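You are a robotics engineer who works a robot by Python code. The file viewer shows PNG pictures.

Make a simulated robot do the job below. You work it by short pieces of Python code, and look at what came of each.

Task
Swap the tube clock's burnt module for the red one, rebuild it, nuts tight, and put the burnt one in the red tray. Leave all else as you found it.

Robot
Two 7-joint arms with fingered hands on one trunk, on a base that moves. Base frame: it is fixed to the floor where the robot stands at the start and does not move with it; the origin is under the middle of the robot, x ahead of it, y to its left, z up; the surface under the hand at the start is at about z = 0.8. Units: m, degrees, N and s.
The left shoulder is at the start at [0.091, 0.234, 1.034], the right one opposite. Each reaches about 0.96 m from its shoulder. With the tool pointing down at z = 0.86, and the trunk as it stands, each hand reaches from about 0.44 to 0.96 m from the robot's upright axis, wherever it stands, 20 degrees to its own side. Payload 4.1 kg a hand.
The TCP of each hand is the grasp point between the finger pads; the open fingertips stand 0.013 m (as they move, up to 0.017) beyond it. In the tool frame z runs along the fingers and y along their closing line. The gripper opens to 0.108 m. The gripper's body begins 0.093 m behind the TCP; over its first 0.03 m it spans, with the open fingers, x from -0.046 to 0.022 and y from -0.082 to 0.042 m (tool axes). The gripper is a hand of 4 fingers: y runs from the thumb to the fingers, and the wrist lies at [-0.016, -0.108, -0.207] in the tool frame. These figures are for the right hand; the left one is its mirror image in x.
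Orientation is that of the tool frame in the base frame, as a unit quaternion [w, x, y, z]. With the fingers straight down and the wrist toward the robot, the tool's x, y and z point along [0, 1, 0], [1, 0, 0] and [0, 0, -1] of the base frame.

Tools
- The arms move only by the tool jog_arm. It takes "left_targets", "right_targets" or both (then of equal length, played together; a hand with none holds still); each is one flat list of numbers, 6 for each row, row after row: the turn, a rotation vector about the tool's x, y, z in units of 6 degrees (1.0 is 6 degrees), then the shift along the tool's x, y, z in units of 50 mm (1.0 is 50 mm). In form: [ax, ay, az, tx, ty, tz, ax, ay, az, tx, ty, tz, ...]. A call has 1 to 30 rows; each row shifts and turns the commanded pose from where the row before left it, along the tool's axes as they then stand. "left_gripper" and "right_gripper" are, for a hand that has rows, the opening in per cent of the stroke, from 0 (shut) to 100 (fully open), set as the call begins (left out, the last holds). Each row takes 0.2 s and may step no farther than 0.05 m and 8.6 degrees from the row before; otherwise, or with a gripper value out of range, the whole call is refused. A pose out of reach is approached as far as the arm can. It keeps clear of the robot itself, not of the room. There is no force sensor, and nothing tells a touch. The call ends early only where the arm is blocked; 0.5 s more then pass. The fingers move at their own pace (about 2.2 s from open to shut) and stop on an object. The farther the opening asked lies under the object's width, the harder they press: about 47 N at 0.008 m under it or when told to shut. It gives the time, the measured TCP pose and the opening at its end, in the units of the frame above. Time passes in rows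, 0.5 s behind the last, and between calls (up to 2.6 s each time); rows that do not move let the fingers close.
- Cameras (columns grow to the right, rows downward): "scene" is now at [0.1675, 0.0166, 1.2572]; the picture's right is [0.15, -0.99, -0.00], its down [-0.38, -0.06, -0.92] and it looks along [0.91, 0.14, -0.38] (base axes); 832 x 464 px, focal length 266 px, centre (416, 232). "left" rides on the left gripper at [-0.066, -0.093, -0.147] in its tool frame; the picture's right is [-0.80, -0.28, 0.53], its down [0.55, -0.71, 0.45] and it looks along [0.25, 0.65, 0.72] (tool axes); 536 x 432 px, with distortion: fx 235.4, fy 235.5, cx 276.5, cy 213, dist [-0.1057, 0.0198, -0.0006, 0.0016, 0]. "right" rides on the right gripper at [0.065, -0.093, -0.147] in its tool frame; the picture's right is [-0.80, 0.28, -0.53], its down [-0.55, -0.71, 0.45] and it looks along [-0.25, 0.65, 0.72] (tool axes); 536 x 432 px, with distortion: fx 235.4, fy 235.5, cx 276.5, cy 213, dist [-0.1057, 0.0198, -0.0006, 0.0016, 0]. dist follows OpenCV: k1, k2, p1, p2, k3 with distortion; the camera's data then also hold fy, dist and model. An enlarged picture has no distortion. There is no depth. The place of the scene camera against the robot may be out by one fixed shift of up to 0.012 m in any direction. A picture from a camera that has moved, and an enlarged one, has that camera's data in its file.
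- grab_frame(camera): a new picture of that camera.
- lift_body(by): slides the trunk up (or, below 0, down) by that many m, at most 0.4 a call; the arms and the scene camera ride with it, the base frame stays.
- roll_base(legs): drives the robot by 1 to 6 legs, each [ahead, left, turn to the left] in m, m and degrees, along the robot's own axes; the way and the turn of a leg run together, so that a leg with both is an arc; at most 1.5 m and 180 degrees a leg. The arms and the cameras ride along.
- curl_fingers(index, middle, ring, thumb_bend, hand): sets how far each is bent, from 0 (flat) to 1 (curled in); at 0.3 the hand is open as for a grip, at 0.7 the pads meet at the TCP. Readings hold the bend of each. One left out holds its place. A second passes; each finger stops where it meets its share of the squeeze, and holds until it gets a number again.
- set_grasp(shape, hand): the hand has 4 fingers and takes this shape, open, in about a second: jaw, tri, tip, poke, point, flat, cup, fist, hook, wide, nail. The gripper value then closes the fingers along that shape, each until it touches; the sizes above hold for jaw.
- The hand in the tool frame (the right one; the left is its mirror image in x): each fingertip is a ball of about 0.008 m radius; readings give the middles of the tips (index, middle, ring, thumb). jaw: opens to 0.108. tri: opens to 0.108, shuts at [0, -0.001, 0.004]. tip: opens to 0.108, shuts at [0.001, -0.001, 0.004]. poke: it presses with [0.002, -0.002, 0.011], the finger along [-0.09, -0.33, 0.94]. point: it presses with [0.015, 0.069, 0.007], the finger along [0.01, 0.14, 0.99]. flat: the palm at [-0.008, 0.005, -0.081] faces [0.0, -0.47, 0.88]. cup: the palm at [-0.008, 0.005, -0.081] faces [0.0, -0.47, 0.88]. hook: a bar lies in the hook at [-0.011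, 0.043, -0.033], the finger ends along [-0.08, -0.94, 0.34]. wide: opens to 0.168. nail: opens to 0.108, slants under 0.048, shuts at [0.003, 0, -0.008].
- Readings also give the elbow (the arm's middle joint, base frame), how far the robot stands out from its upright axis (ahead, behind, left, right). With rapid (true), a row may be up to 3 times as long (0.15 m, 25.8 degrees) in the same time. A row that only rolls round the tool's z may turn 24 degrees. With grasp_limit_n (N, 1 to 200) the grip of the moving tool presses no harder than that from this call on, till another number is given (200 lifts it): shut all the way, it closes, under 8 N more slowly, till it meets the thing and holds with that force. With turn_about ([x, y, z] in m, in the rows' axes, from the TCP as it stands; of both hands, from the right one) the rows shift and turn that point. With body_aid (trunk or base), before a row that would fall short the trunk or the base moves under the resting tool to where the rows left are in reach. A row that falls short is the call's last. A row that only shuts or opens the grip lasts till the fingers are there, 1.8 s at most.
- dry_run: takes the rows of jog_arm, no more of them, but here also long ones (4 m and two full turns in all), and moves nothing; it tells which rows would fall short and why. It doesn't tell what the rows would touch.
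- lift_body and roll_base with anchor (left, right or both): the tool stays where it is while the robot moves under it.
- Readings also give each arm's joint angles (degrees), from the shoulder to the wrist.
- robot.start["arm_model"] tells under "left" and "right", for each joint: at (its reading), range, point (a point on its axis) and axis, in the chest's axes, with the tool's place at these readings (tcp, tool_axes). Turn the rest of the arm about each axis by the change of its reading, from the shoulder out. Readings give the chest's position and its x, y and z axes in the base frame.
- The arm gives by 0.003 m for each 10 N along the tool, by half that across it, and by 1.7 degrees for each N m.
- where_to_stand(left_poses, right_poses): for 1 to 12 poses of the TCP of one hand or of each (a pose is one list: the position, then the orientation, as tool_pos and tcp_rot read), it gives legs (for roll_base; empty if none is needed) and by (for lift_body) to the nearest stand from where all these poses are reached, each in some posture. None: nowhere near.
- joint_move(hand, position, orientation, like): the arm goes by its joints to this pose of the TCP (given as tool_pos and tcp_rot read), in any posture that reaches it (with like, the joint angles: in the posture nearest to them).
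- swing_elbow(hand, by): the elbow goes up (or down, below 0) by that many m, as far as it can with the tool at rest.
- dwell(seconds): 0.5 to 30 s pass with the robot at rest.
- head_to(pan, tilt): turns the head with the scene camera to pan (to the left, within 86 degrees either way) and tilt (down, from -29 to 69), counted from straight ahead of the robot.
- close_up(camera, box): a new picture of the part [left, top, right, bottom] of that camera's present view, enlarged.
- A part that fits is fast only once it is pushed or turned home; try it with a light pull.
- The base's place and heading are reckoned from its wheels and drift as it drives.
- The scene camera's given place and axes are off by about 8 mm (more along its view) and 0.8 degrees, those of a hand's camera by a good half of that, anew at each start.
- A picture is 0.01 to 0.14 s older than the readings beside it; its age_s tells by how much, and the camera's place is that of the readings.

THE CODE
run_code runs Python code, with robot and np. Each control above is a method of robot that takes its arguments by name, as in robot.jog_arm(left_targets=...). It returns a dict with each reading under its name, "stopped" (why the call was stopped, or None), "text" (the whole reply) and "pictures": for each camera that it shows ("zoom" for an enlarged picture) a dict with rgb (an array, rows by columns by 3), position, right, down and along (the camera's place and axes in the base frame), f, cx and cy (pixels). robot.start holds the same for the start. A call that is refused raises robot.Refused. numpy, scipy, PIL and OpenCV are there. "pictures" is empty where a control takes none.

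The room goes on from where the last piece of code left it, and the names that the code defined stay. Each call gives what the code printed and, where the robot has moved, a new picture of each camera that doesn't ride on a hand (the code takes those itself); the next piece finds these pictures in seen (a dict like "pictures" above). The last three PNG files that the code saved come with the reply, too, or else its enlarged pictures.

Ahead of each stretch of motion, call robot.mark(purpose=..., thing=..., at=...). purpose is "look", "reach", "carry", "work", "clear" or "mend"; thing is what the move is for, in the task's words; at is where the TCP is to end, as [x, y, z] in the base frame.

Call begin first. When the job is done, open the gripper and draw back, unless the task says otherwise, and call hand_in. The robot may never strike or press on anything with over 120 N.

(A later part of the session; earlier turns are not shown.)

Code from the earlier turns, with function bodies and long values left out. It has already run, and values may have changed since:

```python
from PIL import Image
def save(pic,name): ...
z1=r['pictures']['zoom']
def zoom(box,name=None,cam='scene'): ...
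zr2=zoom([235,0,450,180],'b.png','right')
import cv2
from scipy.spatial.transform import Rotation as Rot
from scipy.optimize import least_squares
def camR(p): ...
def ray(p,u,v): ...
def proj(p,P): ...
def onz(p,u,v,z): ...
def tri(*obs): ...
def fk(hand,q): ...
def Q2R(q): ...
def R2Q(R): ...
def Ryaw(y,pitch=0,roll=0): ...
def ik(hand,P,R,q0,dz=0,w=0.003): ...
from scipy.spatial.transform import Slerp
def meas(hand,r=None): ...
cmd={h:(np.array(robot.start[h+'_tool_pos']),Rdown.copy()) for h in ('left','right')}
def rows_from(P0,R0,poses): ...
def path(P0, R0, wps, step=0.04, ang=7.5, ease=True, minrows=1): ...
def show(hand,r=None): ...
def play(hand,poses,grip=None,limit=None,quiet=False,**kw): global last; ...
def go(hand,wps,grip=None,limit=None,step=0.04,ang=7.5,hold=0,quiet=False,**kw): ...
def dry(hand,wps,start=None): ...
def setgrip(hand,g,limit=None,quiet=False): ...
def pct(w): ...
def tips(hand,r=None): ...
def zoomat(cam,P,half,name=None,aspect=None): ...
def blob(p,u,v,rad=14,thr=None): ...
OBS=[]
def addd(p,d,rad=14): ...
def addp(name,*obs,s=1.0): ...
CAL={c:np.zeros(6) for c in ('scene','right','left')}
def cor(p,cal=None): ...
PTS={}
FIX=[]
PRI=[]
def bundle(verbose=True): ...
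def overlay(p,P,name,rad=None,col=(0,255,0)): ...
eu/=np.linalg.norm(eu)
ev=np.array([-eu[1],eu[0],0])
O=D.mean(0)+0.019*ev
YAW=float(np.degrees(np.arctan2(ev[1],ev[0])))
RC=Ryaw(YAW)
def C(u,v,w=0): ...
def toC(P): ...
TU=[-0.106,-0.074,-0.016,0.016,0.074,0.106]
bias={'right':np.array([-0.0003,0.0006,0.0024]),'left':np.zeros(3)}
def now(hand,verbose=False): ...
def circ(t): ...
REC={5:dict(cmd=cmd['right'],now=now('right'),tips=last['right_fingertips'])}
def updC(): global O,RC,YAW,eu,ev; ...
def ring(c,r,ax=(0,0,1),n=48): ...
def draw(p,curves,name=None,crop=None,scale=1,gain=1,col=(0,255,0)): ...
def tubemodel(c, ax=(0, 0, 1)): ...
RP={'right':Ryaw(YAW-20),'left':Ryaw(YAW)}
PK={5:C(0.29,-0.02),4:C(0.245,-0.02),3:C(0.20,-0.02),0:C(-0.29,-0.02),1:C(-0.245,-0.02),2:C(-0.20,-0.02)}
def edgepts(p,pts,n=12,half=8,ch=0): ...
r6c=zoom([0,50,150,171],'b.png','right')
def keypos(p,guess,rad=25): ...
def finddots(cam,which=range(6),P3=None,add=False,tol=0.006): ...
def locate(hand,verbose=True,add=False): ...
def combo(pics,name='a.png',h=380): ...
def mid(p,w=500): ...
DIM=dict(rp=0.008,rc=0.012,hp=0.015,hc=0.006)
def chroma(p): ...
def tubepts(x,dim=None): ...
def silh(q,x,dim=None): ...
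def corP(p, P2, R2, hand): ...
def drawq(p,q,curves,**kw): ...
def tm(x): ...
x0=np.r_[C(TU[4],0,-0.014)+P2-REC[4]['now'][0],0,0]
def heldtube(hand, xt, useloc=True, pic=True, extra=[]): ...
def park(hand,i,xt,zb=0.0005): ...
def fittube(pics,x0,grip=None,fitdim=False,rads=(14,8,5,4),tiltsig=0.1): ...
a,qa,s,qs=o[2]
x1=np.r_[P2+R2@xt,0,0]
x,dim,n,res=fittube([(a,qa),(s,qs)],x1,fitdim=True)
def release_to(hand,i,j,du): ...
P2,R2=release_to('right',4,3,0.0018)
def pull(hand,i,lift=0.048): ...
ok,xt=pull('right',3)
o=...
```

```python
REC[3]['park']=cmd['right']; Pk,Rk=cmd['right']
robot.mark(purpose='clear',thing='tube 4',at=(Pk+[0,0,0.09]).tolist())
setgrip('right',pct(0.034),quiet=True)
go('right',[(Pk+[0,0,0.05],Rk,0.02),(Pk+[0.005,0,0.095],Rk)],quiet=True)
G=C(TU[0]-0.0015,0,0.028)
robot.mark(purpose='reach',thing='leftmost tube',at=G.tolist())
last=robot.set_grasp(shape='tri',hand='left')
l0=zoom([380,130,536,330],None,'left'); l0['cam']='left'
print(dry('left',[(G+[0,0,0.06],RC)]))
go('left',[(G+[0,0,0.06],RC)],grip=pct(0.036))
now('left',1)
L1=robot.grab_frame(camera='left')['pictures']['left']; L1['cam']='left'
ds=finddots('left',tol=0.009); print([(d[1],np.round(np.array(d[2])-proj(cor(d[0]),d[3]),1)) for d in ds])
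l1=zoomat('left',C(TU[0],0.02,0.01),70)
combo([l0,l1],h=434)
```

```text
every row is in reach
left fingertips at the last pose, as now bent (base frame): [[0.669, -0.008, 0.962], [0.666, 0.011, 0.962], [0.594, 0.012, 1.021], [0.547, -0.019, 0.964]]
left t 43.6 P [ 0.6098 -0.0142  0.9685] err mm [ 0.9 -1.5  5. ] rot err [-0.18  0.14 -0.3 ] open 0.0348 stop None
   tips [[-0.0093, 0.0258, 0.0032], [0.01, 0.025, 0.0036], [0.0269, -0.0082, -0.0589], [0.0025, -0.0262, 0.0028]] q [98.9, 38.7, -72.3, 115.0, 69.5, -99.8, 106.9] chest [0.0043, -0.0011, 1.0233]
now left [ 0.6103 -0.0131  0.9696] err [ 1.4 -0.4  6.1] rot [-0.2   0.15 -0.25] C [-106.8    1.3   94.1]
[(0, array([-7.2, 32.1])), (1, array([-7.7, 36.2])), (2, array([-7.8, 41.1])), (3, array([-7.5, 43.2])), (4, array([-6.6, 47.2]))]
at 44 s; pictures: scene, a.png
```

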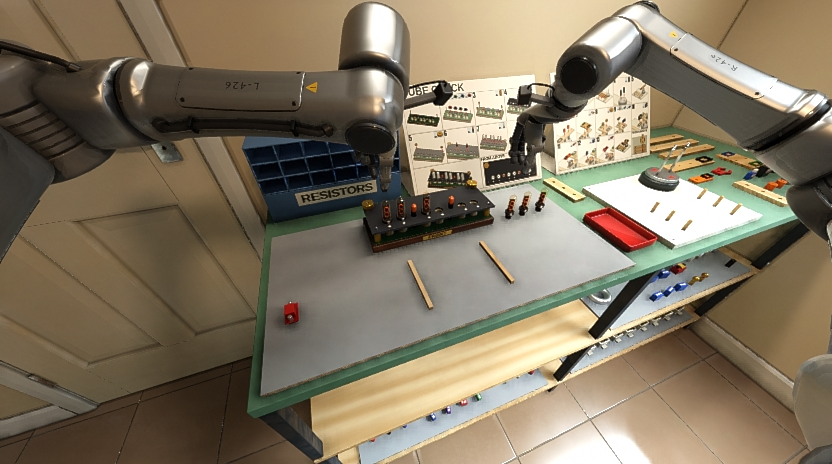

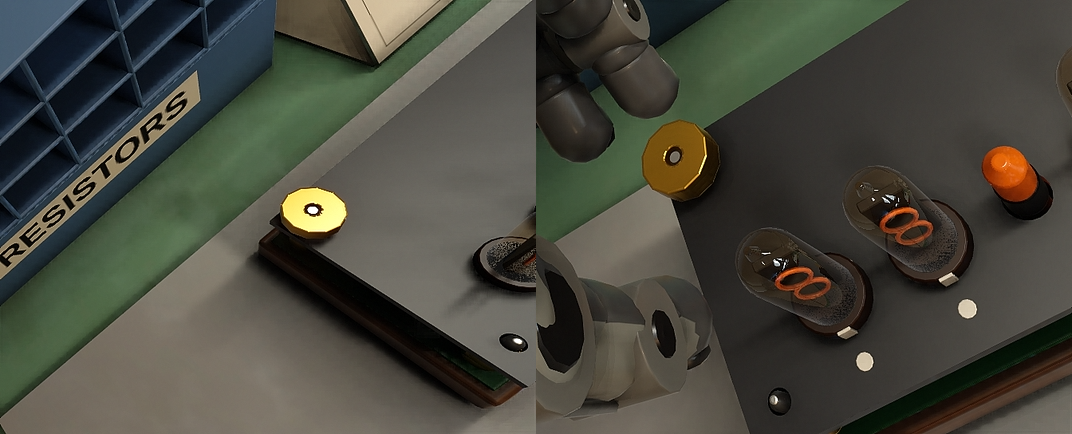

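```python
def bundle(verbose=True):
    names=sorted({o[1] for o in OBS}); cams=['scene','right','left']
    pics={id(o[0]):o[0] for o in OBS+FIX}
    def key(p): return (p['cam'],)+tuple(np.round(p['position'],4))
    keys=sorted({key(p) for p in pics.values()})
    x0=np.concatenate([CAL[c] for c in cams]+[PTS[n] if n in PTS else tri(*[(cor(o[0]),o[2],o[3]) for o in OBS if o[1]==n])[0] for n in names]+[np.zeros(6*len(keys))])
    oi=np.array([names.index(o[1]) for o in OBS]); ki=np.array([keys.index(key(o[0])) for o in OBS]); ci=np.array([cams.index(o[0]['cam']) for o in OBS])
    Pp=np.array([o[0]['position'] for o in OBS]); Rp=np.array([camR(o[0]) for o in OBS]); F=np.array([o[0]['f'] for o in OBS])[:,None]
    UV=np.array([[o[2]-o[0]['cx'],o[3]-o[0]['cy']] for o in OBS]); SG=np.array([o[4] for o in OBS])[:,None]
    ksig=np.array([[0.0003]*3+[0.0005]*3 if k[0]=='scene' else [0.0007]*3+[0.0012]*3 for k in keys]); di=[names.index('dot%d'%i) for i in range(6)]
    def f(x):
        cal=x[:18].reshape(3,6); P=x[18:18+3*len(names)].reshape(-1,3); e=x[18+3*len(names):].reshape(-1,6)
        d=cal[ci]+e[ki]; X=np.einsum('ni,nij->nj',P[oi]-Pp,Rp)-d[:,:3]; X=Rot.from_rotvec(d[:,3:]).apply(X,inverse=True)
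        r=(X[:,:2]/X[:,2:]*F-UV)/SG
        pr=[(cal/np.array([[0.008]*3+[0.012]*3,[0.003]*3+[0.006]*3,[0.003]*3+[0.006]*3])).ravel(),(e/ksig).ravel(),(P[di,2]-P[di,2].mean())/0.0001]
        pr+=[(P[names.index(n)]-X_)/sg for n,X_,sg in PRI]
        return np.concatenate([r.ravel()]+pr)
    s=least_squares(f,x0,x_scale=0.001,max_nfev=30)
    s=least_squares(f,s.x,x_scale=0.001,loss='soft_l1',f_scale=2,max_nfev=30)
    for i,c in enumerate(cams): CAL[c]=s.x[6*i:6*i+6]
    for i,n in enumerate(names): PTS[n]=s.x[18+3*i:21+3*i]
    updC()
    cov=np.linalg.inv(s.jac.T@s.jac); sd=np.sqrt(np.diag(cov))
    if verbose:
        print('cost',round(s.cost,1),'n',len(OBS),'O',O,YAW,'sd dot',np.round(sd[18+3*di[2]:21+3*di[2]]*1000,1))
        for c in cams: print(c,np.round(CAL[c][:3]*1000,1),np.round(np.degrees(CAL[c][3:]),2))
        if verbose>1: print({n:np.round(toC(PTS[n])*1000,1).tolist() for n in names})
for z,i,uv,X in ds: OBS.append((z,'dot%d'%i,uv[0],uv[1],0.5))
addp('nutL',(l0,313,210),(l1,139,157)); addp('pinFL',(l0,518,342),(l1,243,400),s=2); addp('lamp1',(l1,462,162),s=2)
finddots('right',add=True); finddots('scene',add=True)
bundle(2)
locate('left')
T=tips('left')[[0,1,3]]
z=zoomat('left',T.mean(0),70); overlay(z,T,'a.png',0.008); a=np.array(Image.open('a.png'))
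T=tips('right')[[0,1,3]]
z=zoomat('right',T.mean(0),70); overlay(z,T,'a.png',0.008); b=np.array(Image.open('a.png'))
combo([a,b],h=434)
```

```text
cost 19.0 n 94 O [ 0.6317 -0.1183  0.8734] 12.65558574833394 sd dot [1.5 1.4 2.2]
scene [ 2.9  1.7 -2.5] [-0.38 -0.35 -0.42]
right [-1.5  1.8  3.9] [0.01 0.09 0.17]
left [ 2.9 -4.9 -1.4] [-0.09 -0.26 -0.38]
{'dot0': [-105.8, -19.0, -0.0], 'dot1': [-73.9, -19.0, 0.0], 'dot2': [-16.0, -19.0, 0.0], 'dot3': [15.9, -19.0, 0.0], 'dot4': [73.9, -19.0, -0.0], 'dot5': [105.9, -19.0, 0.0], 'lamp1': [-45.2, -0.0, 29.1], 'lamp2': [44.8, 0.1, 29.0], 'nutL': [-133.4, 61.3, 13.6], 'nutR': [134.1, 62.1, 13.0], 'pinFL': [-133.4, -18.4, 3.4], 'pinFR': [133.9, -18.1, 3.3], 'plFL': [-145.9, -29.2, -2.0], 'plFR': [146.0, -29.7, -1.2]}
locate left [0, 1, 2, 3, 4] corr [ 0.4 -0.2  0.1] [-0.01 -0.01  0.03] res 0.3 C [-107.1    2.5   96.2] vs cmd [ 1.8 -0.6  6.2]
at 44 s; pictures: a.png
```

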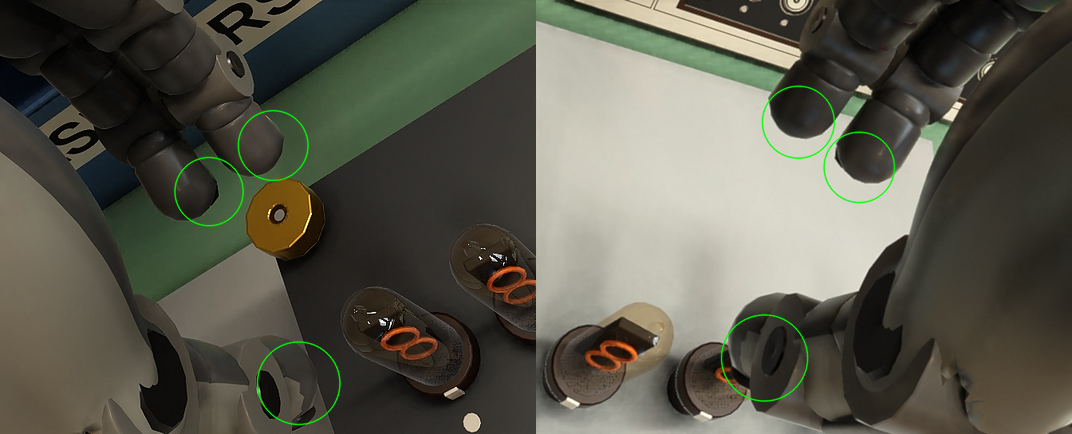

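```python
Ot=np.array([0.6328,-0.1203,0.873])
PRI[:]=[('dot%d'%i,Ot+TU[i]*eu-0.019*ev,np.array([0.0008,0.0008,1])) for i in (3,4)]
bundle(2); ZM=O[2]-0.0555
P2,R2=locate('left')
bias['left']=P2-cmd['left'][0]
G=C(TU[0],0,0.028)
robot.mark(purpose='reach',thing='leftmost tube',at=G.tolist())
go('left',[(G+[0,0,0.04]-bias['left'],RC),(G-bias['left'],RC,0.018)])
P2,R2=locate('left',add=True)
combo([zoomat('left',C(TU[0],0,0.02),55),mid(zoomat('scene',G,50),600)])
```

```text
cost 20.1 n 94 O [ 0.6327 -0.12    0.8736] 12.62127745281094 sd dot [0.5 0.5 2.2]
scene [ 4.3  0.7 -2.6] [-0.39 -0.34 -0.4 ]
right [0.3 2.1 4.4] [-0.01  0.1   0.19]
left [ 3.8 -6.4 -1.7] [-0.06 -0.27 -0.36]
{'dot0': [-106.0, -19.0, -0.0], 'dot1': [-74.0, -19.0, 0.0], 'dot2': [-16.0, -19.0, 0.0], 'dot3': [16.0, -19.0, 0.0], 'dot4': [74.0, -19.0, -0.0], 'dot5': [106.0, -19.0, 0.0], 'lamp1': [-45.3, -0.0, 29.1], 'lamp2': [44.8, 0.1, 29.0], 'nutL': [-133.6, 61.4, 13.7], 'nutR': [134.2, 62.2, 13.1], 'pinFL': [-133.6, -18.4, 3.4], 'pinFR': [134.0, -18.2, 3.4], 'plFL': [-146.1, -29.2, -2.0], 'plFR': [146.2, -29.8, -1.1]}
locate left [0, 1, 2, 3, 4] corr [ 0.3 -0.5  0.1] [-0.02 -0.01  0.02] res 0.3 C [-108.7    1.6   96.1] vs cmd [ 1.6 -0.9  6.2]
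left t 44.8 P [ 0.6062 -0.0153  0.897 ] err mm [-1.7  0.4  1.6] rot err [-0.02  0.16 -0.12] open 0.0348 stop None
   tips [[-0.0093, 0.0258, 0.0032], [0.01, 0.025, 0.0036], [0.0269, -0.0082, -0.0589], [0.0025, -0.0262, 0.0028]] q [93.0, 37.0, -76.6, 117.8, 62.1, -98.1, 110.9] chest [0.0045, -0.0011, 1.0233]
locate left [0, 1, 2, 3, 4] corr [ 0.2  1.3 -1. ] [-0.01 -0.01  0.02] res 0.4 C [-108.5   -2.1   26.1] vs cmd [-1.   1.1  4.2]
at 45 s; pictures: scene, a.png
```

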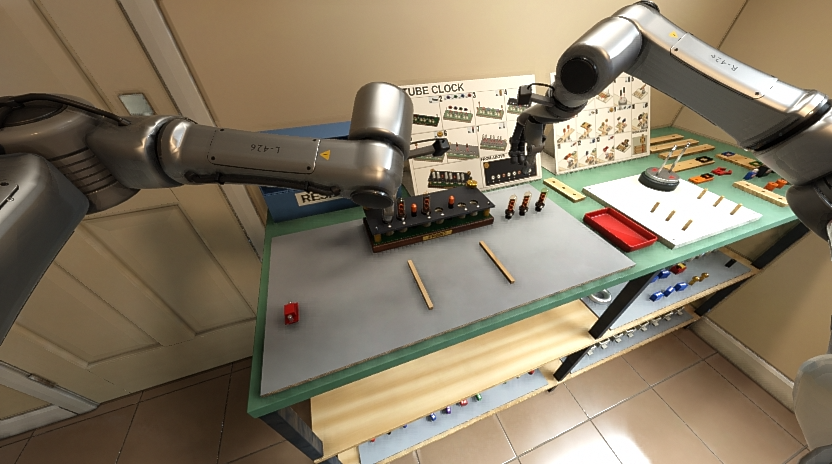

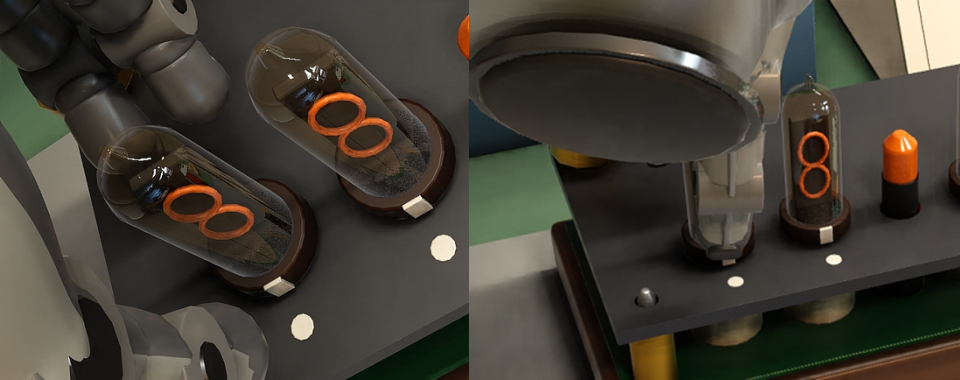

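```python
def nudge(hand,P2,target,grip=None,gain=1.0,quiet=True):
    Pc,Rc=cmd[hand]; go(hand,[(Pc+gain*(np.array(target)-P2),Rc)],grip=grip,quiet=quiet)
nudge('left',P2,G)
ok,xt=pull('left',0)
print(ok)
```

```text
locate left [0, 1, 2, 3, 4] corr [ 0.6 -0.3  0.5] [-0.03 -0.01  0.04] res 0.3 C [-105.9    0.    27.7] vs cmd [-0.9  1.   3.9]
tips [[-0.0095, 0.0105, 0.0039], [0.0088, 0.0106, 0.0046], [0.0274, -0.0079, -0.0616], [-0.0002, -0.0137, 0.003]] (array([-0.0003,  0.0002]), np.float64(0.01385148962186352))
tips [[-0.0081, 0.0103, 0.004], [0.0101, 0.011, 0.0043], [0.0269, -0.0045, -0.0707], [-0.0002, -0.0137, 0.003]] (array([0.0014, 0.0001]), np.float64(0.013921207867194502))
locate left [0, 1, 2, 3, 4] corr [-0.3  1.1  0.8] [-0.02  0.   -0.05] res 0.5 C [-106.3    0.7   75.5] vs cmd [-0.4  1.6  3.7]
tube foot [ 0.6101 -0.0162  0.908 ] C [-106.3    0.6   34.4] lean uv [-0.5  1. ] tool [ 0.1 -0.1 41.1] [59, 98] 0.47
expected [ 0.2  0.1 41.2]
True
at 49 s; pictures: scene, a.png
```

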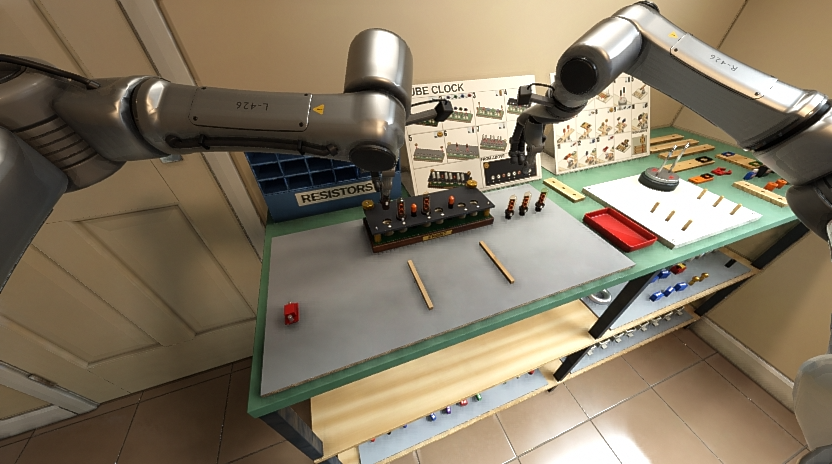

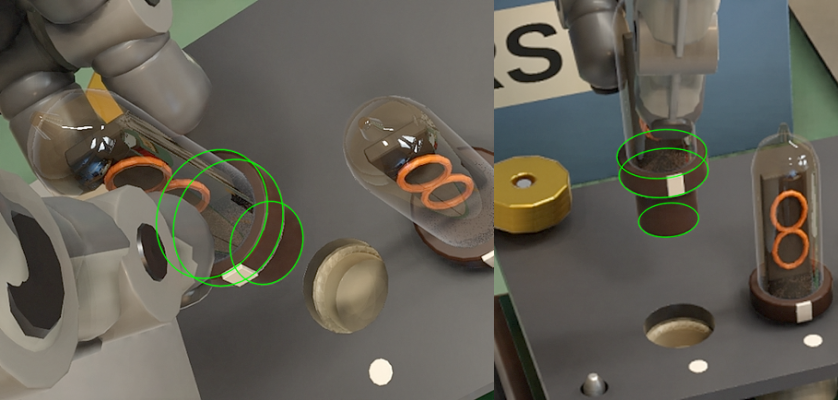

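```python
PK.update({0:C(-0.29,0.0),1:C(-0.245,0.0),2:C(-0.20,0.0)}); RP['left']=RC.copy()
bias['left']=np.array([-0.0007,0.001,0.0038])
o=park('left',0,xt,zb=0.003); now('left',1)
```

```text
left t 51.5 P [0.5676 0.1655 0.8594] err mm [-1.7  2.6  3.7] rot err [-0.18  0.14 -0.12] open 0.0091 stop None
   tips [[-0.0081, 0.0103, 0.004], [0.0101, 0.011, 0.0043], [0.0269, -0.0045, -0.0707], [0.0001, -0.0131, 0.0032]] q [79.8, 63.5, -76.1, 137.8, 54.0, -91.6, 105.1] chest [0.0046, -0.0001, 1.0226]
tube foot [0.5703 0.1651 0.8175] C [-291.9    1.4  -56.1] lean uv [-0.8  2.6] tool [ 0.7  0.5 42.7] [49, 82] 0.49
now left [0.57   0.1645 0.8602] err [0.7 1.5 4.5] rot [-0.16  0.06  0.06] C [-291.3    1.   -13.4]
at 52 s; pictures: scene, a.png
```

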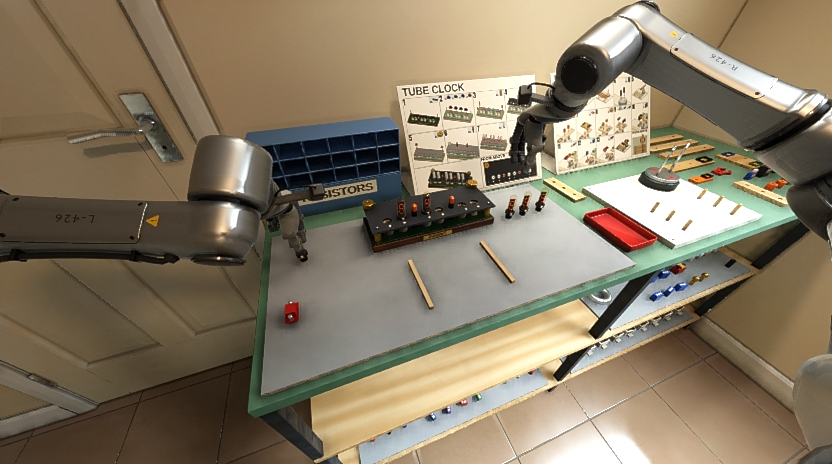

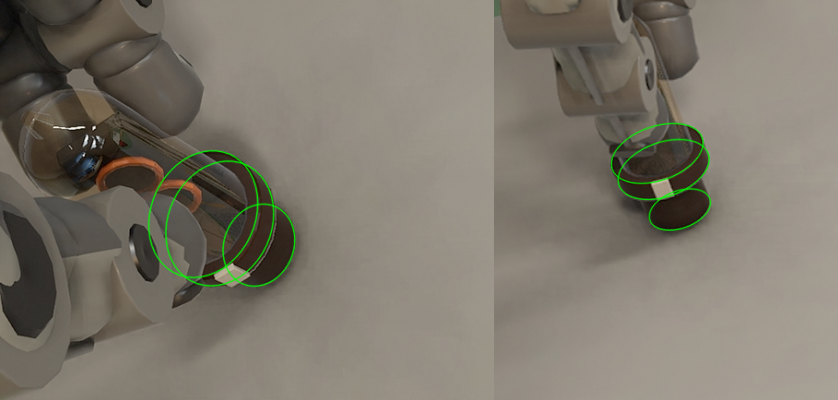

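```python
bias['left']=np.array([-0.0008,0.0005,0.0038])
P2,R2=release_to('left',0,1,0.0)
combo([zoomat('left',C(TU[1],0,0.02),55),mid(zoomat('scene',PK[0]*[1,1,0]+[0,0,0.85],50),600)],h=320)
```

```text
left t 56.6 P [ 0.6161 -0.0475  0.902 ] err mm [-1.2  0.8  4.2] rot err [0.07 0.09 0.04] open 0.0358 stop None
   tips [[-0.0088, 0.025, 0.0038], [0.0089, 0.0256, 0.004], [0.0268, -0.0081, -0.0608], [0.0023, -0.0261, 0.0031]] q [94.7, 32.2, -77.4, 112.2, 62.2, -97.7, 110.6] chest [0.0046, -0.0019, 1.0245]
locate left [1, 2, 3, 4, 5] corr [ 0.3  0.5 -0.2] [-0.04 -0.01  0.08] res 0.3 C [-74.3   0.2  28.3] vs cmd [-0.7  0.9  4.1]
at 57 s; pictures: scene, a.png
```

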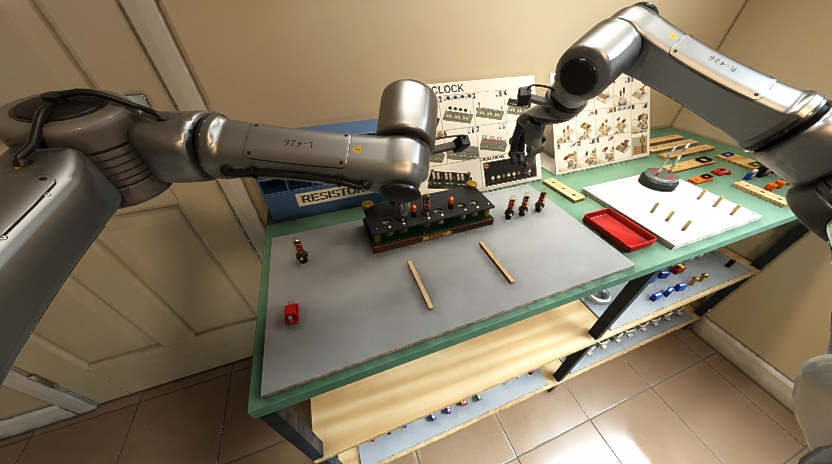

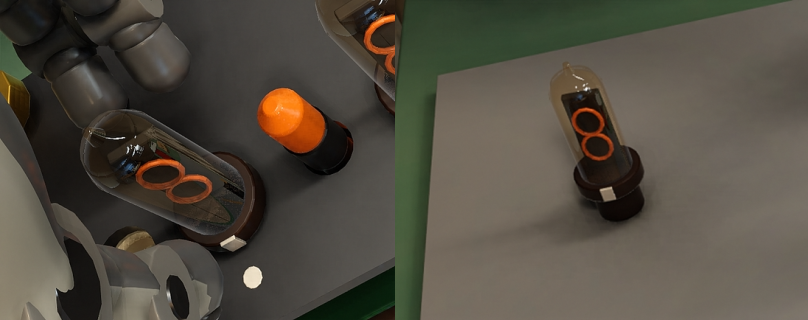

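```python
ok,xt=pull('left',1)
if ok: o=park('left',1,xt,zb=0.0037); now('left',1)
```

```text
locate left [0, 1, 2, 3, 4, 5] corr [ 0.4  0.5 -0.3] [-0.09 -0.02  0.06] res 0.5 C [-74.7   0.8  28.5] vs cmd [-0.1  1.4  4.3]
tips [[-0.0083, 0.0103, 0.0057], [0.009, 0.01, 0.0042], [0.027, -0.0069, -0.0645], [-0.0006, -0.0145, 0.0028]] (array([ 0.0002, -0.0007]), np.float64(0.013853073134379888))
tips [[-0.0097, 0.0098, 0.0051], [0.0102, 0.0084, 0.0033], [0.0268, -0.0055, -0.0712], [-0.0003, -0.0142, 0.0023]] (array([-0.0004, -0.0004]), np.float64(0.013794837548810295))
locate left [0, 1, 2, 3, 4, 5] corr [-0.8  0.  -0.6] [-0.05 -0.    0.08] res 0.4 C [-74.1   0.1  75. ] vs cmd [-0.8  0.6  2.8]
tube foot [ 0.6149 -0.0475  0.9064] C [-74.7  -1.5  32.8] lean uv [1.4 1.3] tool [ 0.5 -1.6 42.2] [57, 100] 0.46
expected [-0.7 -0.9 42. ]
left t 63.3 P [0.5764 0.1192 0.859 ] err mm [-2.8  0.2  2.9] rot err [-0.07 -0.09  0.04] open 0.008 stop None
   tips [[-0.0093, 0.0098, 0.0053], [0.0102, 0.0084, 0.0033], [0.0268, -0.0055, -0.0712], [0.0006, -0.0152, 0.0027]] q [82.9, 56.2, -77.5, 134.3, 54.7, -94.3, 108.4] chest [0.003, -0.0004, 1.0222]
tube foot [0.577  0.1189 0.8174] C [-245.4   -2.1  -56.2] lean uv [0.5 1.1] tool [-0.9 -1.9 42.5] [51, 81] 0.5
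now left [0.5785 0.1202 0.8599] err [-0.6  1.2  3.8] rot [ 0.05 -0.17  0.04] C [-246.3   -0.4  -13.7]
at 63 s; pictures: scene, a.png
```

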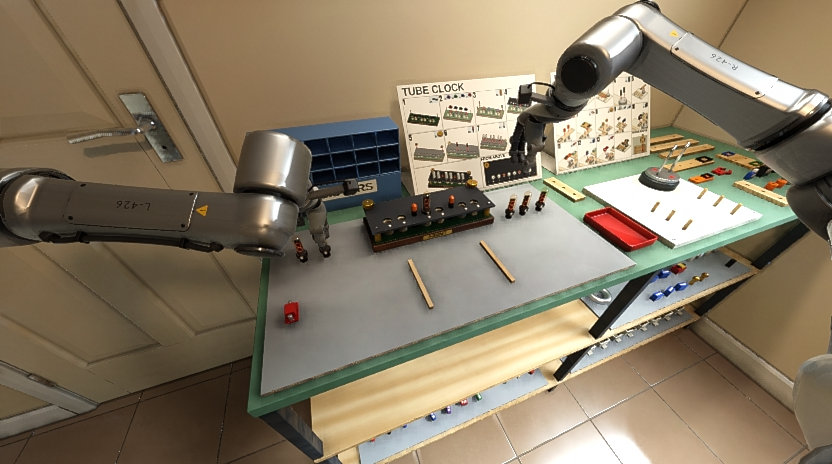

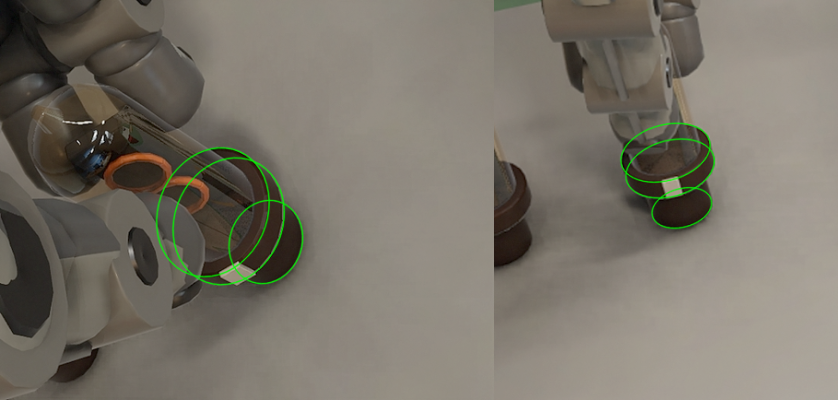

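```python
REC[1]['park']=cmd['left']; Pk,Rk=cmd['left']
robot.mark(purpose='clear',thing='tube 2',at=(Pk+[0,0,0.08]).tolist())
setgrip('left',pct(0.034),quiet=True)
go('left',[(Pk+[0,0,0.05],Rk,0.02),(Pk+[0.0,0,0.085],Rk)],quiet=True)
bias['right']=np.array([-0.0007,0.0012,0.001]); b=bias['right']
G=C(TU[2],0,0.028)
robot.mark(purpose='reach',thing='tube 3',at=G.tolist())
go('right',[(G+[0,0,0.052]-b,RC),(G-b,RC,0.018)])
P2,R2=locate('right',add=True)
combo([zoomat('right',C(TU[2],0,0.02),55),mid(zoomat('scene',PK[1]*[1,1,0]+[0,0,0.85],50),600)],h=320)
```

```text
right t 68.5 P [ 0.6298 -0.1033  0.901 ] err mm [-0.1  2.3  0.4] rot err [0.23 0.11 0.13] open 0.036 stop None
   tips [[0.0083, 0.0253, 0.0037], [-0.0097, 0.0247, 0.0044], [-0.0274, -0.0068, -0.0605], [-0.0016, -0.0264, 0.0028]] q [74.5, 52.7, -48.7, 103.3, -116.4, 84.2, -130.9] chest [0.0041, 0.0008, 1.0243]
locate right [0, 1, 2, 4, 5] corr [ 0.1  1.4 -0.7] [-0.03 -0.01  0.05] res 0.3 C [-15.4   1.3  28.6] vs cmd [0.7 0.9 1.6]
at 69 s; pictures: scene, a.png
```

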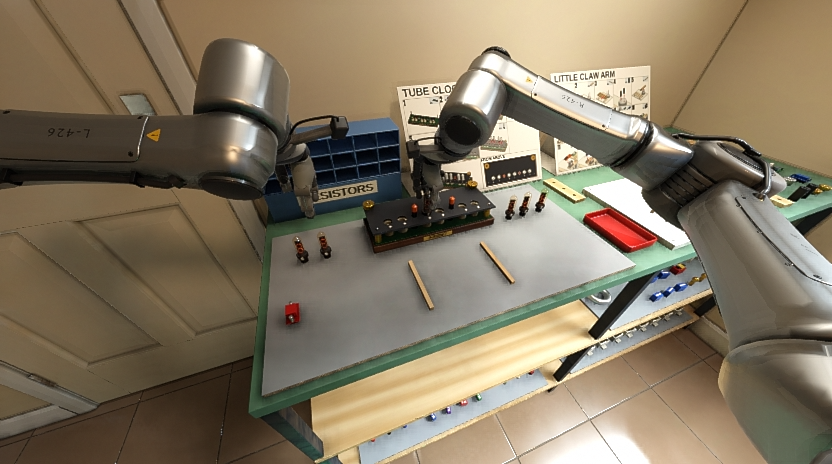

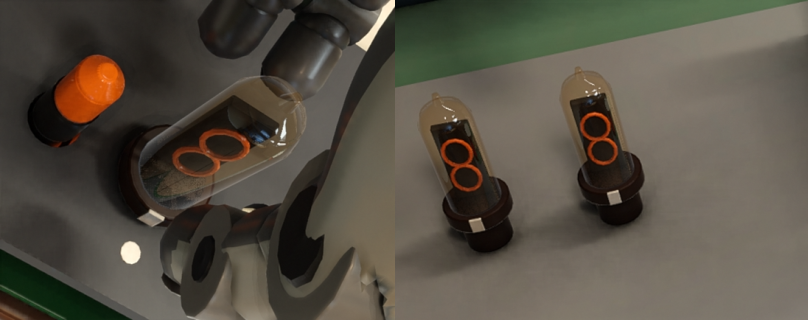

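```python
PK[2]=C(0.26,-0.10)
def park(hand,i,xt,zb=0.0005):
    Pc,Rc=cmd[hand]; T=PK[i].copy(); T[2]=ZM+xt[2]+0.0005-zb-0.001
    robot.mark(purpose='carry',thing='tube %d, to stand on the mat'%(i+1),at=T.tolist())
    Rm=Slerp([0,1],Rot.from_matrix([Rc,RP[hand]]))(0.7).as_matrix()
    go(hand,[(np.r_[(Pc*0.3+T*0.7)[:2],Pc[2]],Rm),(np.r_[T[:2],0.915],RP[hand]),(T+[0,0,0.008],RP[hand],0.025),(T,RP[hand],0.004)])
    return heldtube(hand,xt,useloc=False)
ok,xt=pull('right',2,lift=0.052)
if ok: o=park('right',2,xt,zb=0.0005); now('right',1)
```

```text
locate right [0, 1, 2, 3, 4, 5] corr [ 0.1  1.5 -0.7] [-0.03 -0.01  0.03] res 0.5 C [-15.1   1.4  28.1] vs cmd [0.8 0.6 1.1]
tips [[0.0089, 0.0107, 0.0031], [-0.0098, 0.0089, 0.0037], [-0.027, -0.0062, -0.0627], [-0.0001, -0.0164, 0.0027]] (array([ 0.0006, -0.0016]), np.float64(0.014815032130201945))
tips [[0.0086, 0.0116, 0.003], [-0.0096, 0.0082, 0.0049], [-0.0286, -0.0043, -0.0712], [-0.0003, -0.0145, 0.0021]] (array([ 0.0014, -0.0005]), np.float64(0.014080248828885505))
locate right [0, 1, 2, 3, 4, 5] corr [ 0.9 -0.5  0.5] [-0.03 -0.02  0.01] res 0.5 C [-16.5  -0.3  81. ] vs cmd [-1.   1.6  2. ]
tube foot [ 0.6267 -0.1016  0.9127] C [-19.3  -1.8  39.1] lean uv [1.1 1.9] tool [ 2.6 -1.5 41.9] [62, 99] 0.45
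expected [ 0.7 -1.3 41.6]
right t 75.6 P [ 0.5899 -0.3966  0.8599] err mm [-2.  -1.   0.9] rot err [0.17 0.15 0.07] open 0.0087 stop None
   tips [[0.0095, 0.0114, 0.0039], [-0.0096, 0.0082, 0.0049], [-0.0286, -0.0043, -0.0712], [-0.0003, -0.0145, 0.0021]] q [51.2, 88.4, -41.3, 106.8, -107.5, 66.9, -136.9] chest [0.0037, -0.0015, 1.0173]
tube foot [ 0.5899 -0.3942  0.8177] C [ 258.2 -101.7  -55.9] lean uv [0.6 3. ] tool [ 1.8 -2.6 41.9] [28, 68] 0.48
now right [ 0.5924 -0.3964  0.8596] err [ 0.5 -0.8  0.5] rot [0.09 0.16 0.04] C [260.9 -99.7 -14. ]
at 76 s; pictures: scene, a.png
```

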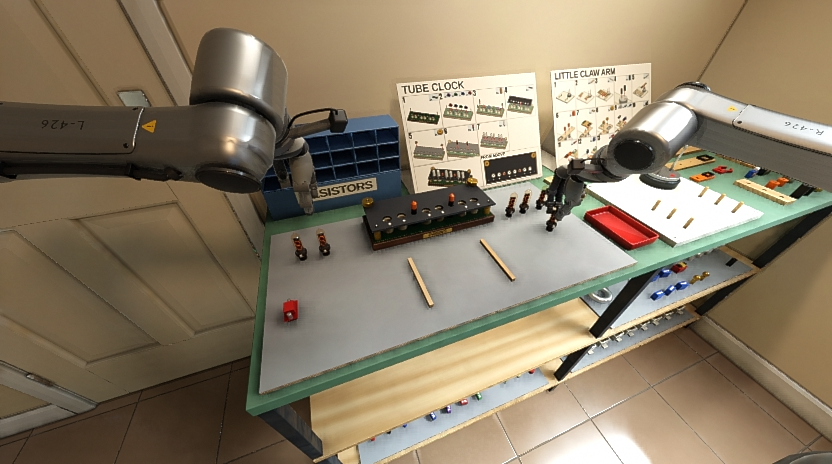

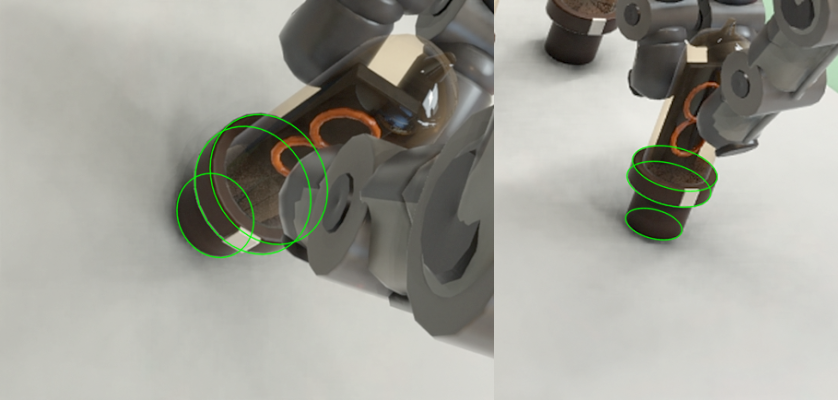

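```python
REC[2]['park']=cmd['right']; Pk,Rk=cmd['right']
NR=C(0.134,0.062,0); NL=C(-0.134,0.062,0)
robot.mark(purpose='clear',thing='tube 3',at=(Pk+[0,0,0.06]).tolist())
setgrip('right',pct(0.034),quiet=True)
robot.mark(purpose='reach',thing='right nut',at=(NR+[0,0,0.045]).tolist())
go('right',[(Pk+[0,0,0.055],Rk,0.02),(np.r_[(Pk*0.6+NR*0.4)[:2],0.94],Ryaw(-25)),(NR+[0,0,0.045],Ryaw(-60))],grip=pct(0.034))
P2,R2=locate('right',add=True)
zn=zoomat('right',NR+[0,0,0.01],50); sn=zoomat('scene',NR+[0,0,0.02],35)
cs=[ring(NR+[0,0,w],0.0135) for w in (0,0.0135)]
combo([draw(r6c,cs,gain=1.8,crop=(150,30,450,273)),draw(zn,cs,gain=1.5),draw(sn,cs,gain=1.8,crop=(166,0,666,464))],h=400)
```

```text
right t 80.8 P [ 0.7224 -0.2376  0.9193] err mm [-0.1 -0.3  0.7] rot err [0.02 0.36 0.13] open 0.0344 stop None
   tips [[0.0102, 0.0252, 0.0047], [-0.0103, 0.0245, 0.0046], [-0.0263, -0.007, -0.0607], [-0.0018, -0.0251, 0.0034]] q [89.4, 49.5, -65.5, 75.1, -121.6, 108.0, -84.9] chest [0.005, -0.0005, 1.0178]
locate right [4, 5] corr [-0.7  1.1  0.2] [ 0.01  0.01 -0.  ] res 0.2 C [135.6  61.9  46.6] vs cmd [ 0.2 -1.6  1.6]
at 81 s; pictures: scene, a.png
```

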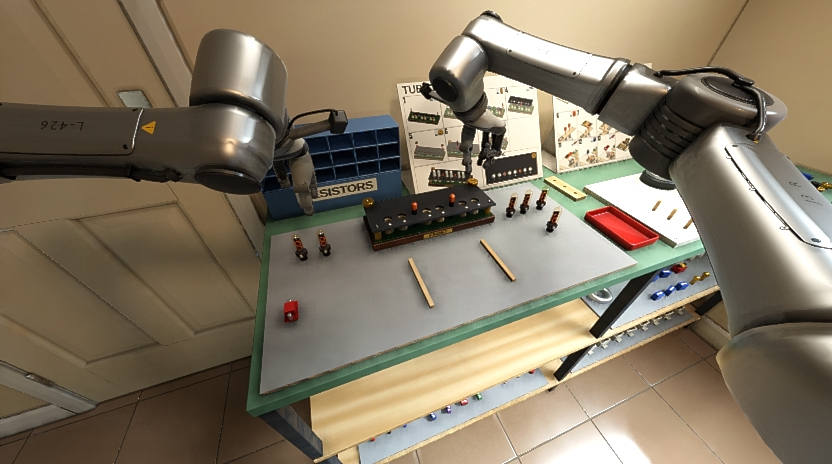

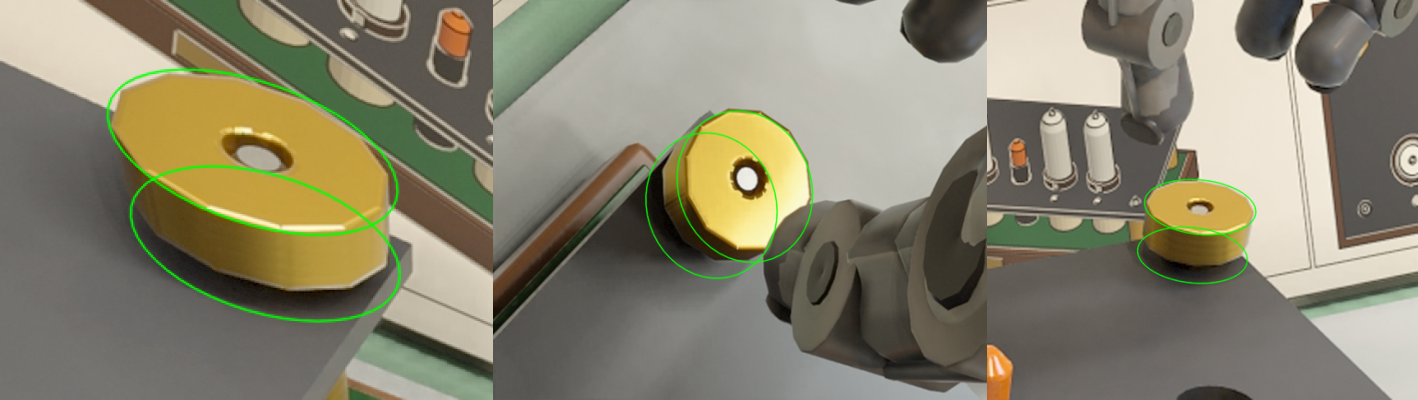

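```python
uv=blob(zn,(748-493)*434/400,179*434/400,18); OBS.append((zn,'nutR',uv[0],uv[1],1.0))
bundle(2); ZM=O[2]-0.0555
for z in (z1,): z['cam']='scene'
zr2['cam']='right'
tl=tri((cor(z1),131,32),(cor(zr2),177,17)); tr=tri((cor(z1),697,26),(cor(zr2),487,318))
print('sheet TL',toC(tl[0]),tl[1],'TR',toC(tr[0]),tr[1])
print('sheet bottom',toC(onz(cor(l0),378,65,ZM-0.004)))
print('cabinet bottom right',toC(onz(cor(l0),272,65,ZM-0.004)), 'top', toC(tri((cor(z1),125,176),(cor(zr2),97,92))[0]))
NR=C(0.134,0.062,0)
Pg=NR+[0,0,0.013]
for y in (-80,-95,-110,-125):
    poses=path(*cmd['right'],[(Pg,Ryaw(-60)),(Pg,Ryaw(y))],0.1,10,False); print(y,robot.dry_run(right_targets=rows_from(*cmd['right'],poses))['text'].split('\n')[0][:250])
for y in (10,20,30,40):
    poses=path(*cmd['right'],[(Pg,Ryaw(-60)),(Pg,Ryaw(y))],0.1,10,False); print(y,robot.dry_run(right_targets=rows_from(*cmd['right'],poses))['text'].split('\n')[0][:250])
Image.fromarray(zn['rgb'][100:300,160:380]).save('a.png')
```

```text
cost 25.2 n 107 O [ 0.6326 -0.1205  0.8737] 12.585683352508298 sd dot [0.5 0.5 2.1]
scene [ 4.7  0.1 -2.7] [-0.44 -0.34 -0.39]
right [0.4 2.2 4.4] [-0.05  0.12  0.2 ]
left [ 3.7 -6.3 -1.2] [-0.05 -0.21 -0.36]
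{'dot0': [-106.0, -19.0, -0.0], 'dot1': [-74.0, -19.0, -0.0], 'dot2': [-16.0, -19.0, 0.0], 'dot3': [16.0, -19.0, 0.0], 'dot4': [74.0, -19.0, -0.0], 'dot5': [106.0, -19.0, 0.0], 'lamp1': [-45.3, -0.0, 29.1], 'lamp2': [44.8, 0.1, 29.0], 'nutL': [-133.6, 61.5, 13.5], 'nutR': [134.0, 62.1, 13.0], 'pinFL': [-133.6, -18.4, 3.3], 'pinFR': [133.9, -18.3, 3.5], 'plFL': [-146.1, -29.2, -2.1], 'plFR': [146.0, -29.9, -1.0]}
sheet TL [0.0046 0.2674 0.1999] [0.0002, 0.0002] TR [0.4281 0.2703 0.1982] [0.001, 0.001]
sheet bottom [ 0.004   0.1181 -0.0595]
cabinet bottom right [-0.0241  0.1682 -0.0595] top [-0.0309  0.1354  0.1566]
-80 every row is in reach
-95 every row is in reach
-110 every row is in reach
-125 every row is in reach
10 every row is in reach
20 every row is in reach
30 right hand would fall short: row 10 (row 10: joint 7 at its end (1 is at the shoulder); short by 0.0 m and 5.0 degrees; another posture of the arm reaches the last pose; with body_aid the robot looks for a place from which the rows are in reach)
40 right hand would fall short: row 10, 11 (row 10: joint 7 at its end (1 is at the shoulder); short by 0.0 m and 5.0 degrees; another posture of the arm reaches the last pose; with body_aid the robot looks for a place from which the rows are in reach)
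at 81 s; pictures: scene, a.png
```

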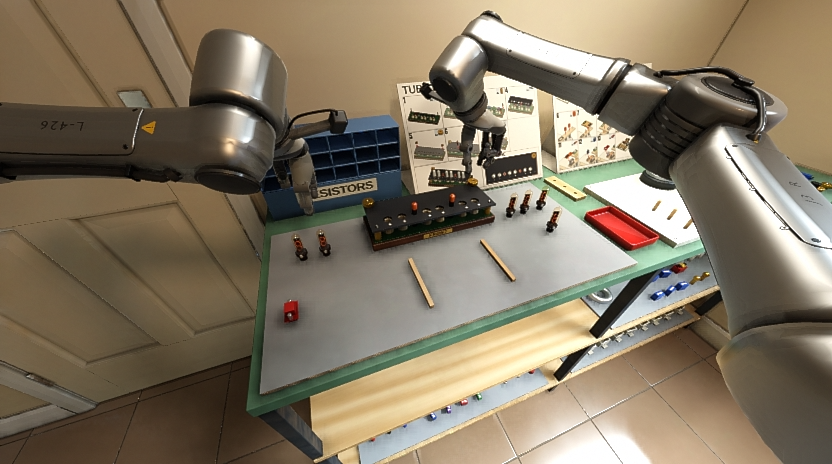

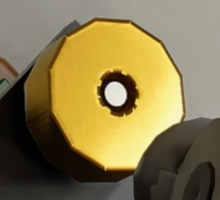

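```python
P2,R2=locate('right')
T=np.array(last['right_fingertips'])[[0,1,3]]@R2.T+P2
s=zoomat('scene',T.mean(0),25); overlay(s,T,'a.png',0.008)
```

```text
locate right [4, 5] corr [-0.5  0.6  0.2] [ 0.01  0.01 -0.01] res 0.1 C [135.6  62.2  46.6] vs cmd [ 0.4 -2.1  1.7]
at 81 s; pictures: a.png
```

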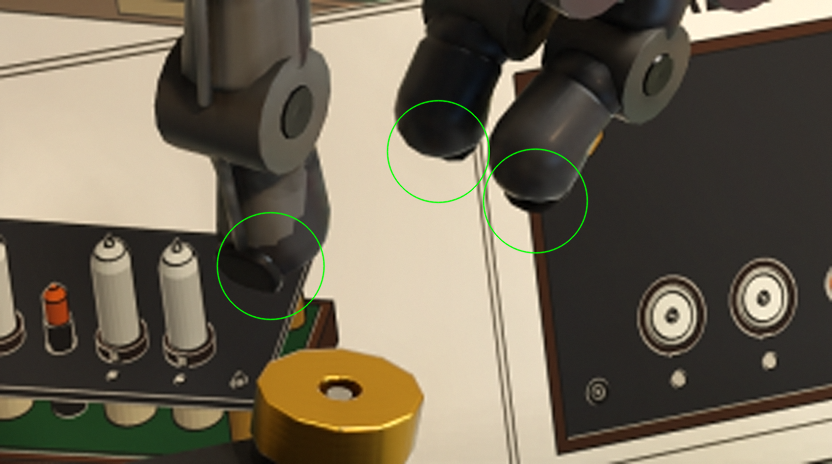

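```python
b=np.array([0.0004,-0.0015,0.0015])
robot.mark(purpose='reach',thing='right nut',at=(NR+[0,0,0.011]).tolist())
go('right',[(NR+[0,0,0.018]-b,Ryaw(-75),0.015),(NR+[0,0,0.0115]-b,Ryaw(-75),0.004)],grip=pct(0.040))
P2,R2=now('right',1)
def nutview(hand,N,h=400,half=25):
    P2,R2=now(hand); T=np.array(last[hand+'_fingertips'])[[0,1,3]]@R2.T+P2
    s=zoomat('scene',N+[0,0,0.012],half); z=zoomat(hand,N+[0,0,0.01],50)
    combo([draw(s,[t*[1,1,0]+[0,0,O[2]] for t in T],gain=1.6),draw(z,[t*[1,1,0]+[0,0,O[2]] for t in T],gain=1.4)],h=h); return s,z
sA,zA=nutview('right',NR)
```

```text
right t 82.3 P [ 0.7224 -0.2376  0.883 ] err mm [ 0.5 -1.3 -0.7] rot err [-0.1  -0.13 -0.18] open 0.0392 stop None
   tips [[0.01, 0.0277, 0.0043], [-0.0101, 0.0281, 0.0035], [-0.0263, -0.007, -0.0607], [-0.0016, -0.0286, 0.0023]] q [94.5, 46.0, -80.5, 68.6, -111.9, 106.2, -68.6] chest [0.0051, -0.0003, 1.0178]
now right [ 0.7227 -0.2373  0.8832] err [ 0.8 -1.1 -0.5] rot [-0.1  -0.18 -0.1 ] C [133.7  62.5   9.5]
at 82 s; pictures: scene, a.png
```

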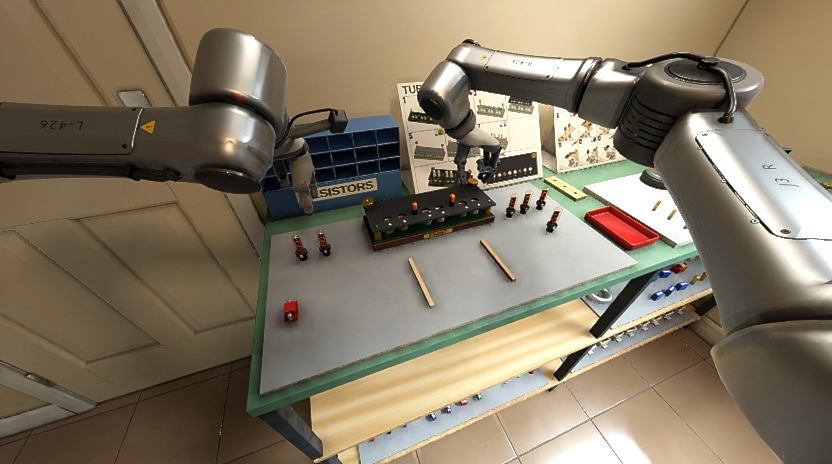

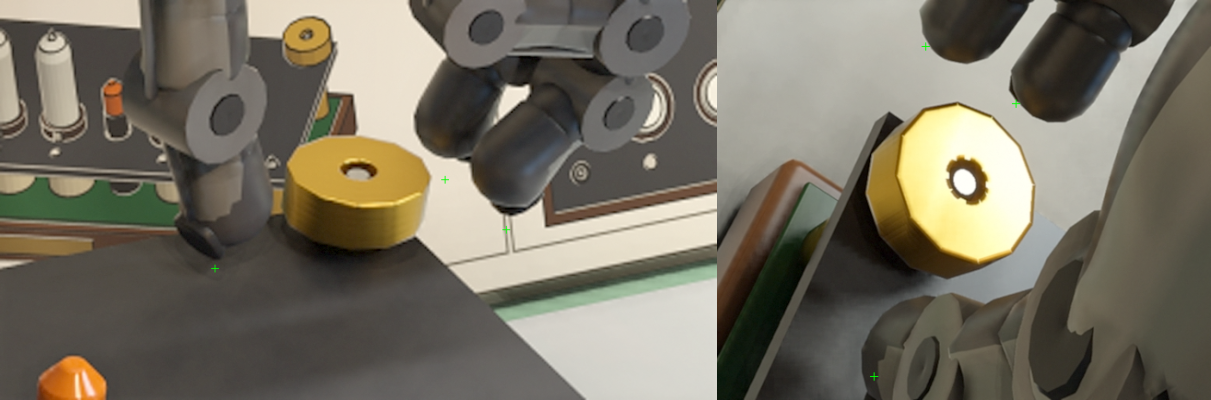

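```python
r=setgrip('right',0,limit=35); print(circ(r['right_fingertips'])); now('right',1)
s0=zoomat('scene',NR+[0,0,0.012],25); z0=zoomat('right',NR+[0,0,0.01],50)
Pc=cmd['right'][0].copy()
robot.mark(purpose='work',thing='unscrew the right nut',at=Pc.tolist())
go('right',[(Pc,Ryaw(-55))],ang=5); print(circ(last['right_fingertips'])); now('right',1)
s1_=zoomat('scene',NR+[0,0,0.012],25); z1_=zoomat('right',NR+[0,0,0.01],50)
def clockshift():
    ds=finddots('scene'); e=np.array([toC(onz(cor(d[0]),*d[2],O[2]))[:2]-toC(d[3])[:2] for d in ds])*1000
    print('clock dots shift uv',[(d[1],np.round(x,1).tolist()) for d,x in zip(ds,e)]); return ds,e
clockshift()
combo([mid(s0),mid(s1_),z0,z1_],h=330)
```

```text
right t 84.0 P [ 0.7212 -0.2395  0.8874] err mm [-0.7 -3.2  3.7] rot err [-0.07 -0.36 -0.3 ] open 0.0128 stop None
   tips [[0.011, 0.008, 0.0029], [-0.0086, 0.0137, 0.0035], [-0.0269, -0.0074, -0.065], [0.0008, -0.0116, 0.0007]] q [94.6, 46.2, -80.4, 68.6, -111.9, 106.3, -68.7] chest [0.0031, 0.0009, 1.017]
(array([-0.0014,  0.002 ]), np.float64(0.013760604710303841))
now right [ 0.7209 -0.2392  0.8878] err [-1.1 -2.9  4.1] rot [-0.08 -0.38 -0.23] C [135.1  60.3  14.1]
right t 85.5 P [ 0.7233 -0.2368  0.8879] err mm [ 1.4 -0.5  4.2] rot err [-0.12 -0.4   0.02] open 0.0091 stop None
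   tips [[0.0035, 0.0114, 0.0046], [-0.0104, -0.0028, -0.0054], [-0.0269, -0.0054, -0.0714], [0.0042, 0.0049, -0.0056]] q [94.3, 51.9, -80.1, 78.1, -114.0, 96.4, -82.0] chest [0.0046, 0.0004, 1.0173]
(array([-0.0063,  0.0071]), np.float64(0.010690280709560894))
now right [ 0.7226 -0.239   0.8888] err [ 0.7 -2.8  5.1] rot [-0.24 -0.48 -0.06] C [135.3  62.   15.1]
clock dots shift uv [(0, [-0.1, 0.2]), (1, [-0.1, 0.2]), (2, [-0.1, 0.3]), (3, [0.0, 0.2]), (4, [-0.0, 0.2]), (5, [-0.0, 0.2])]
at 86 s; pictures: scene, a.png
```

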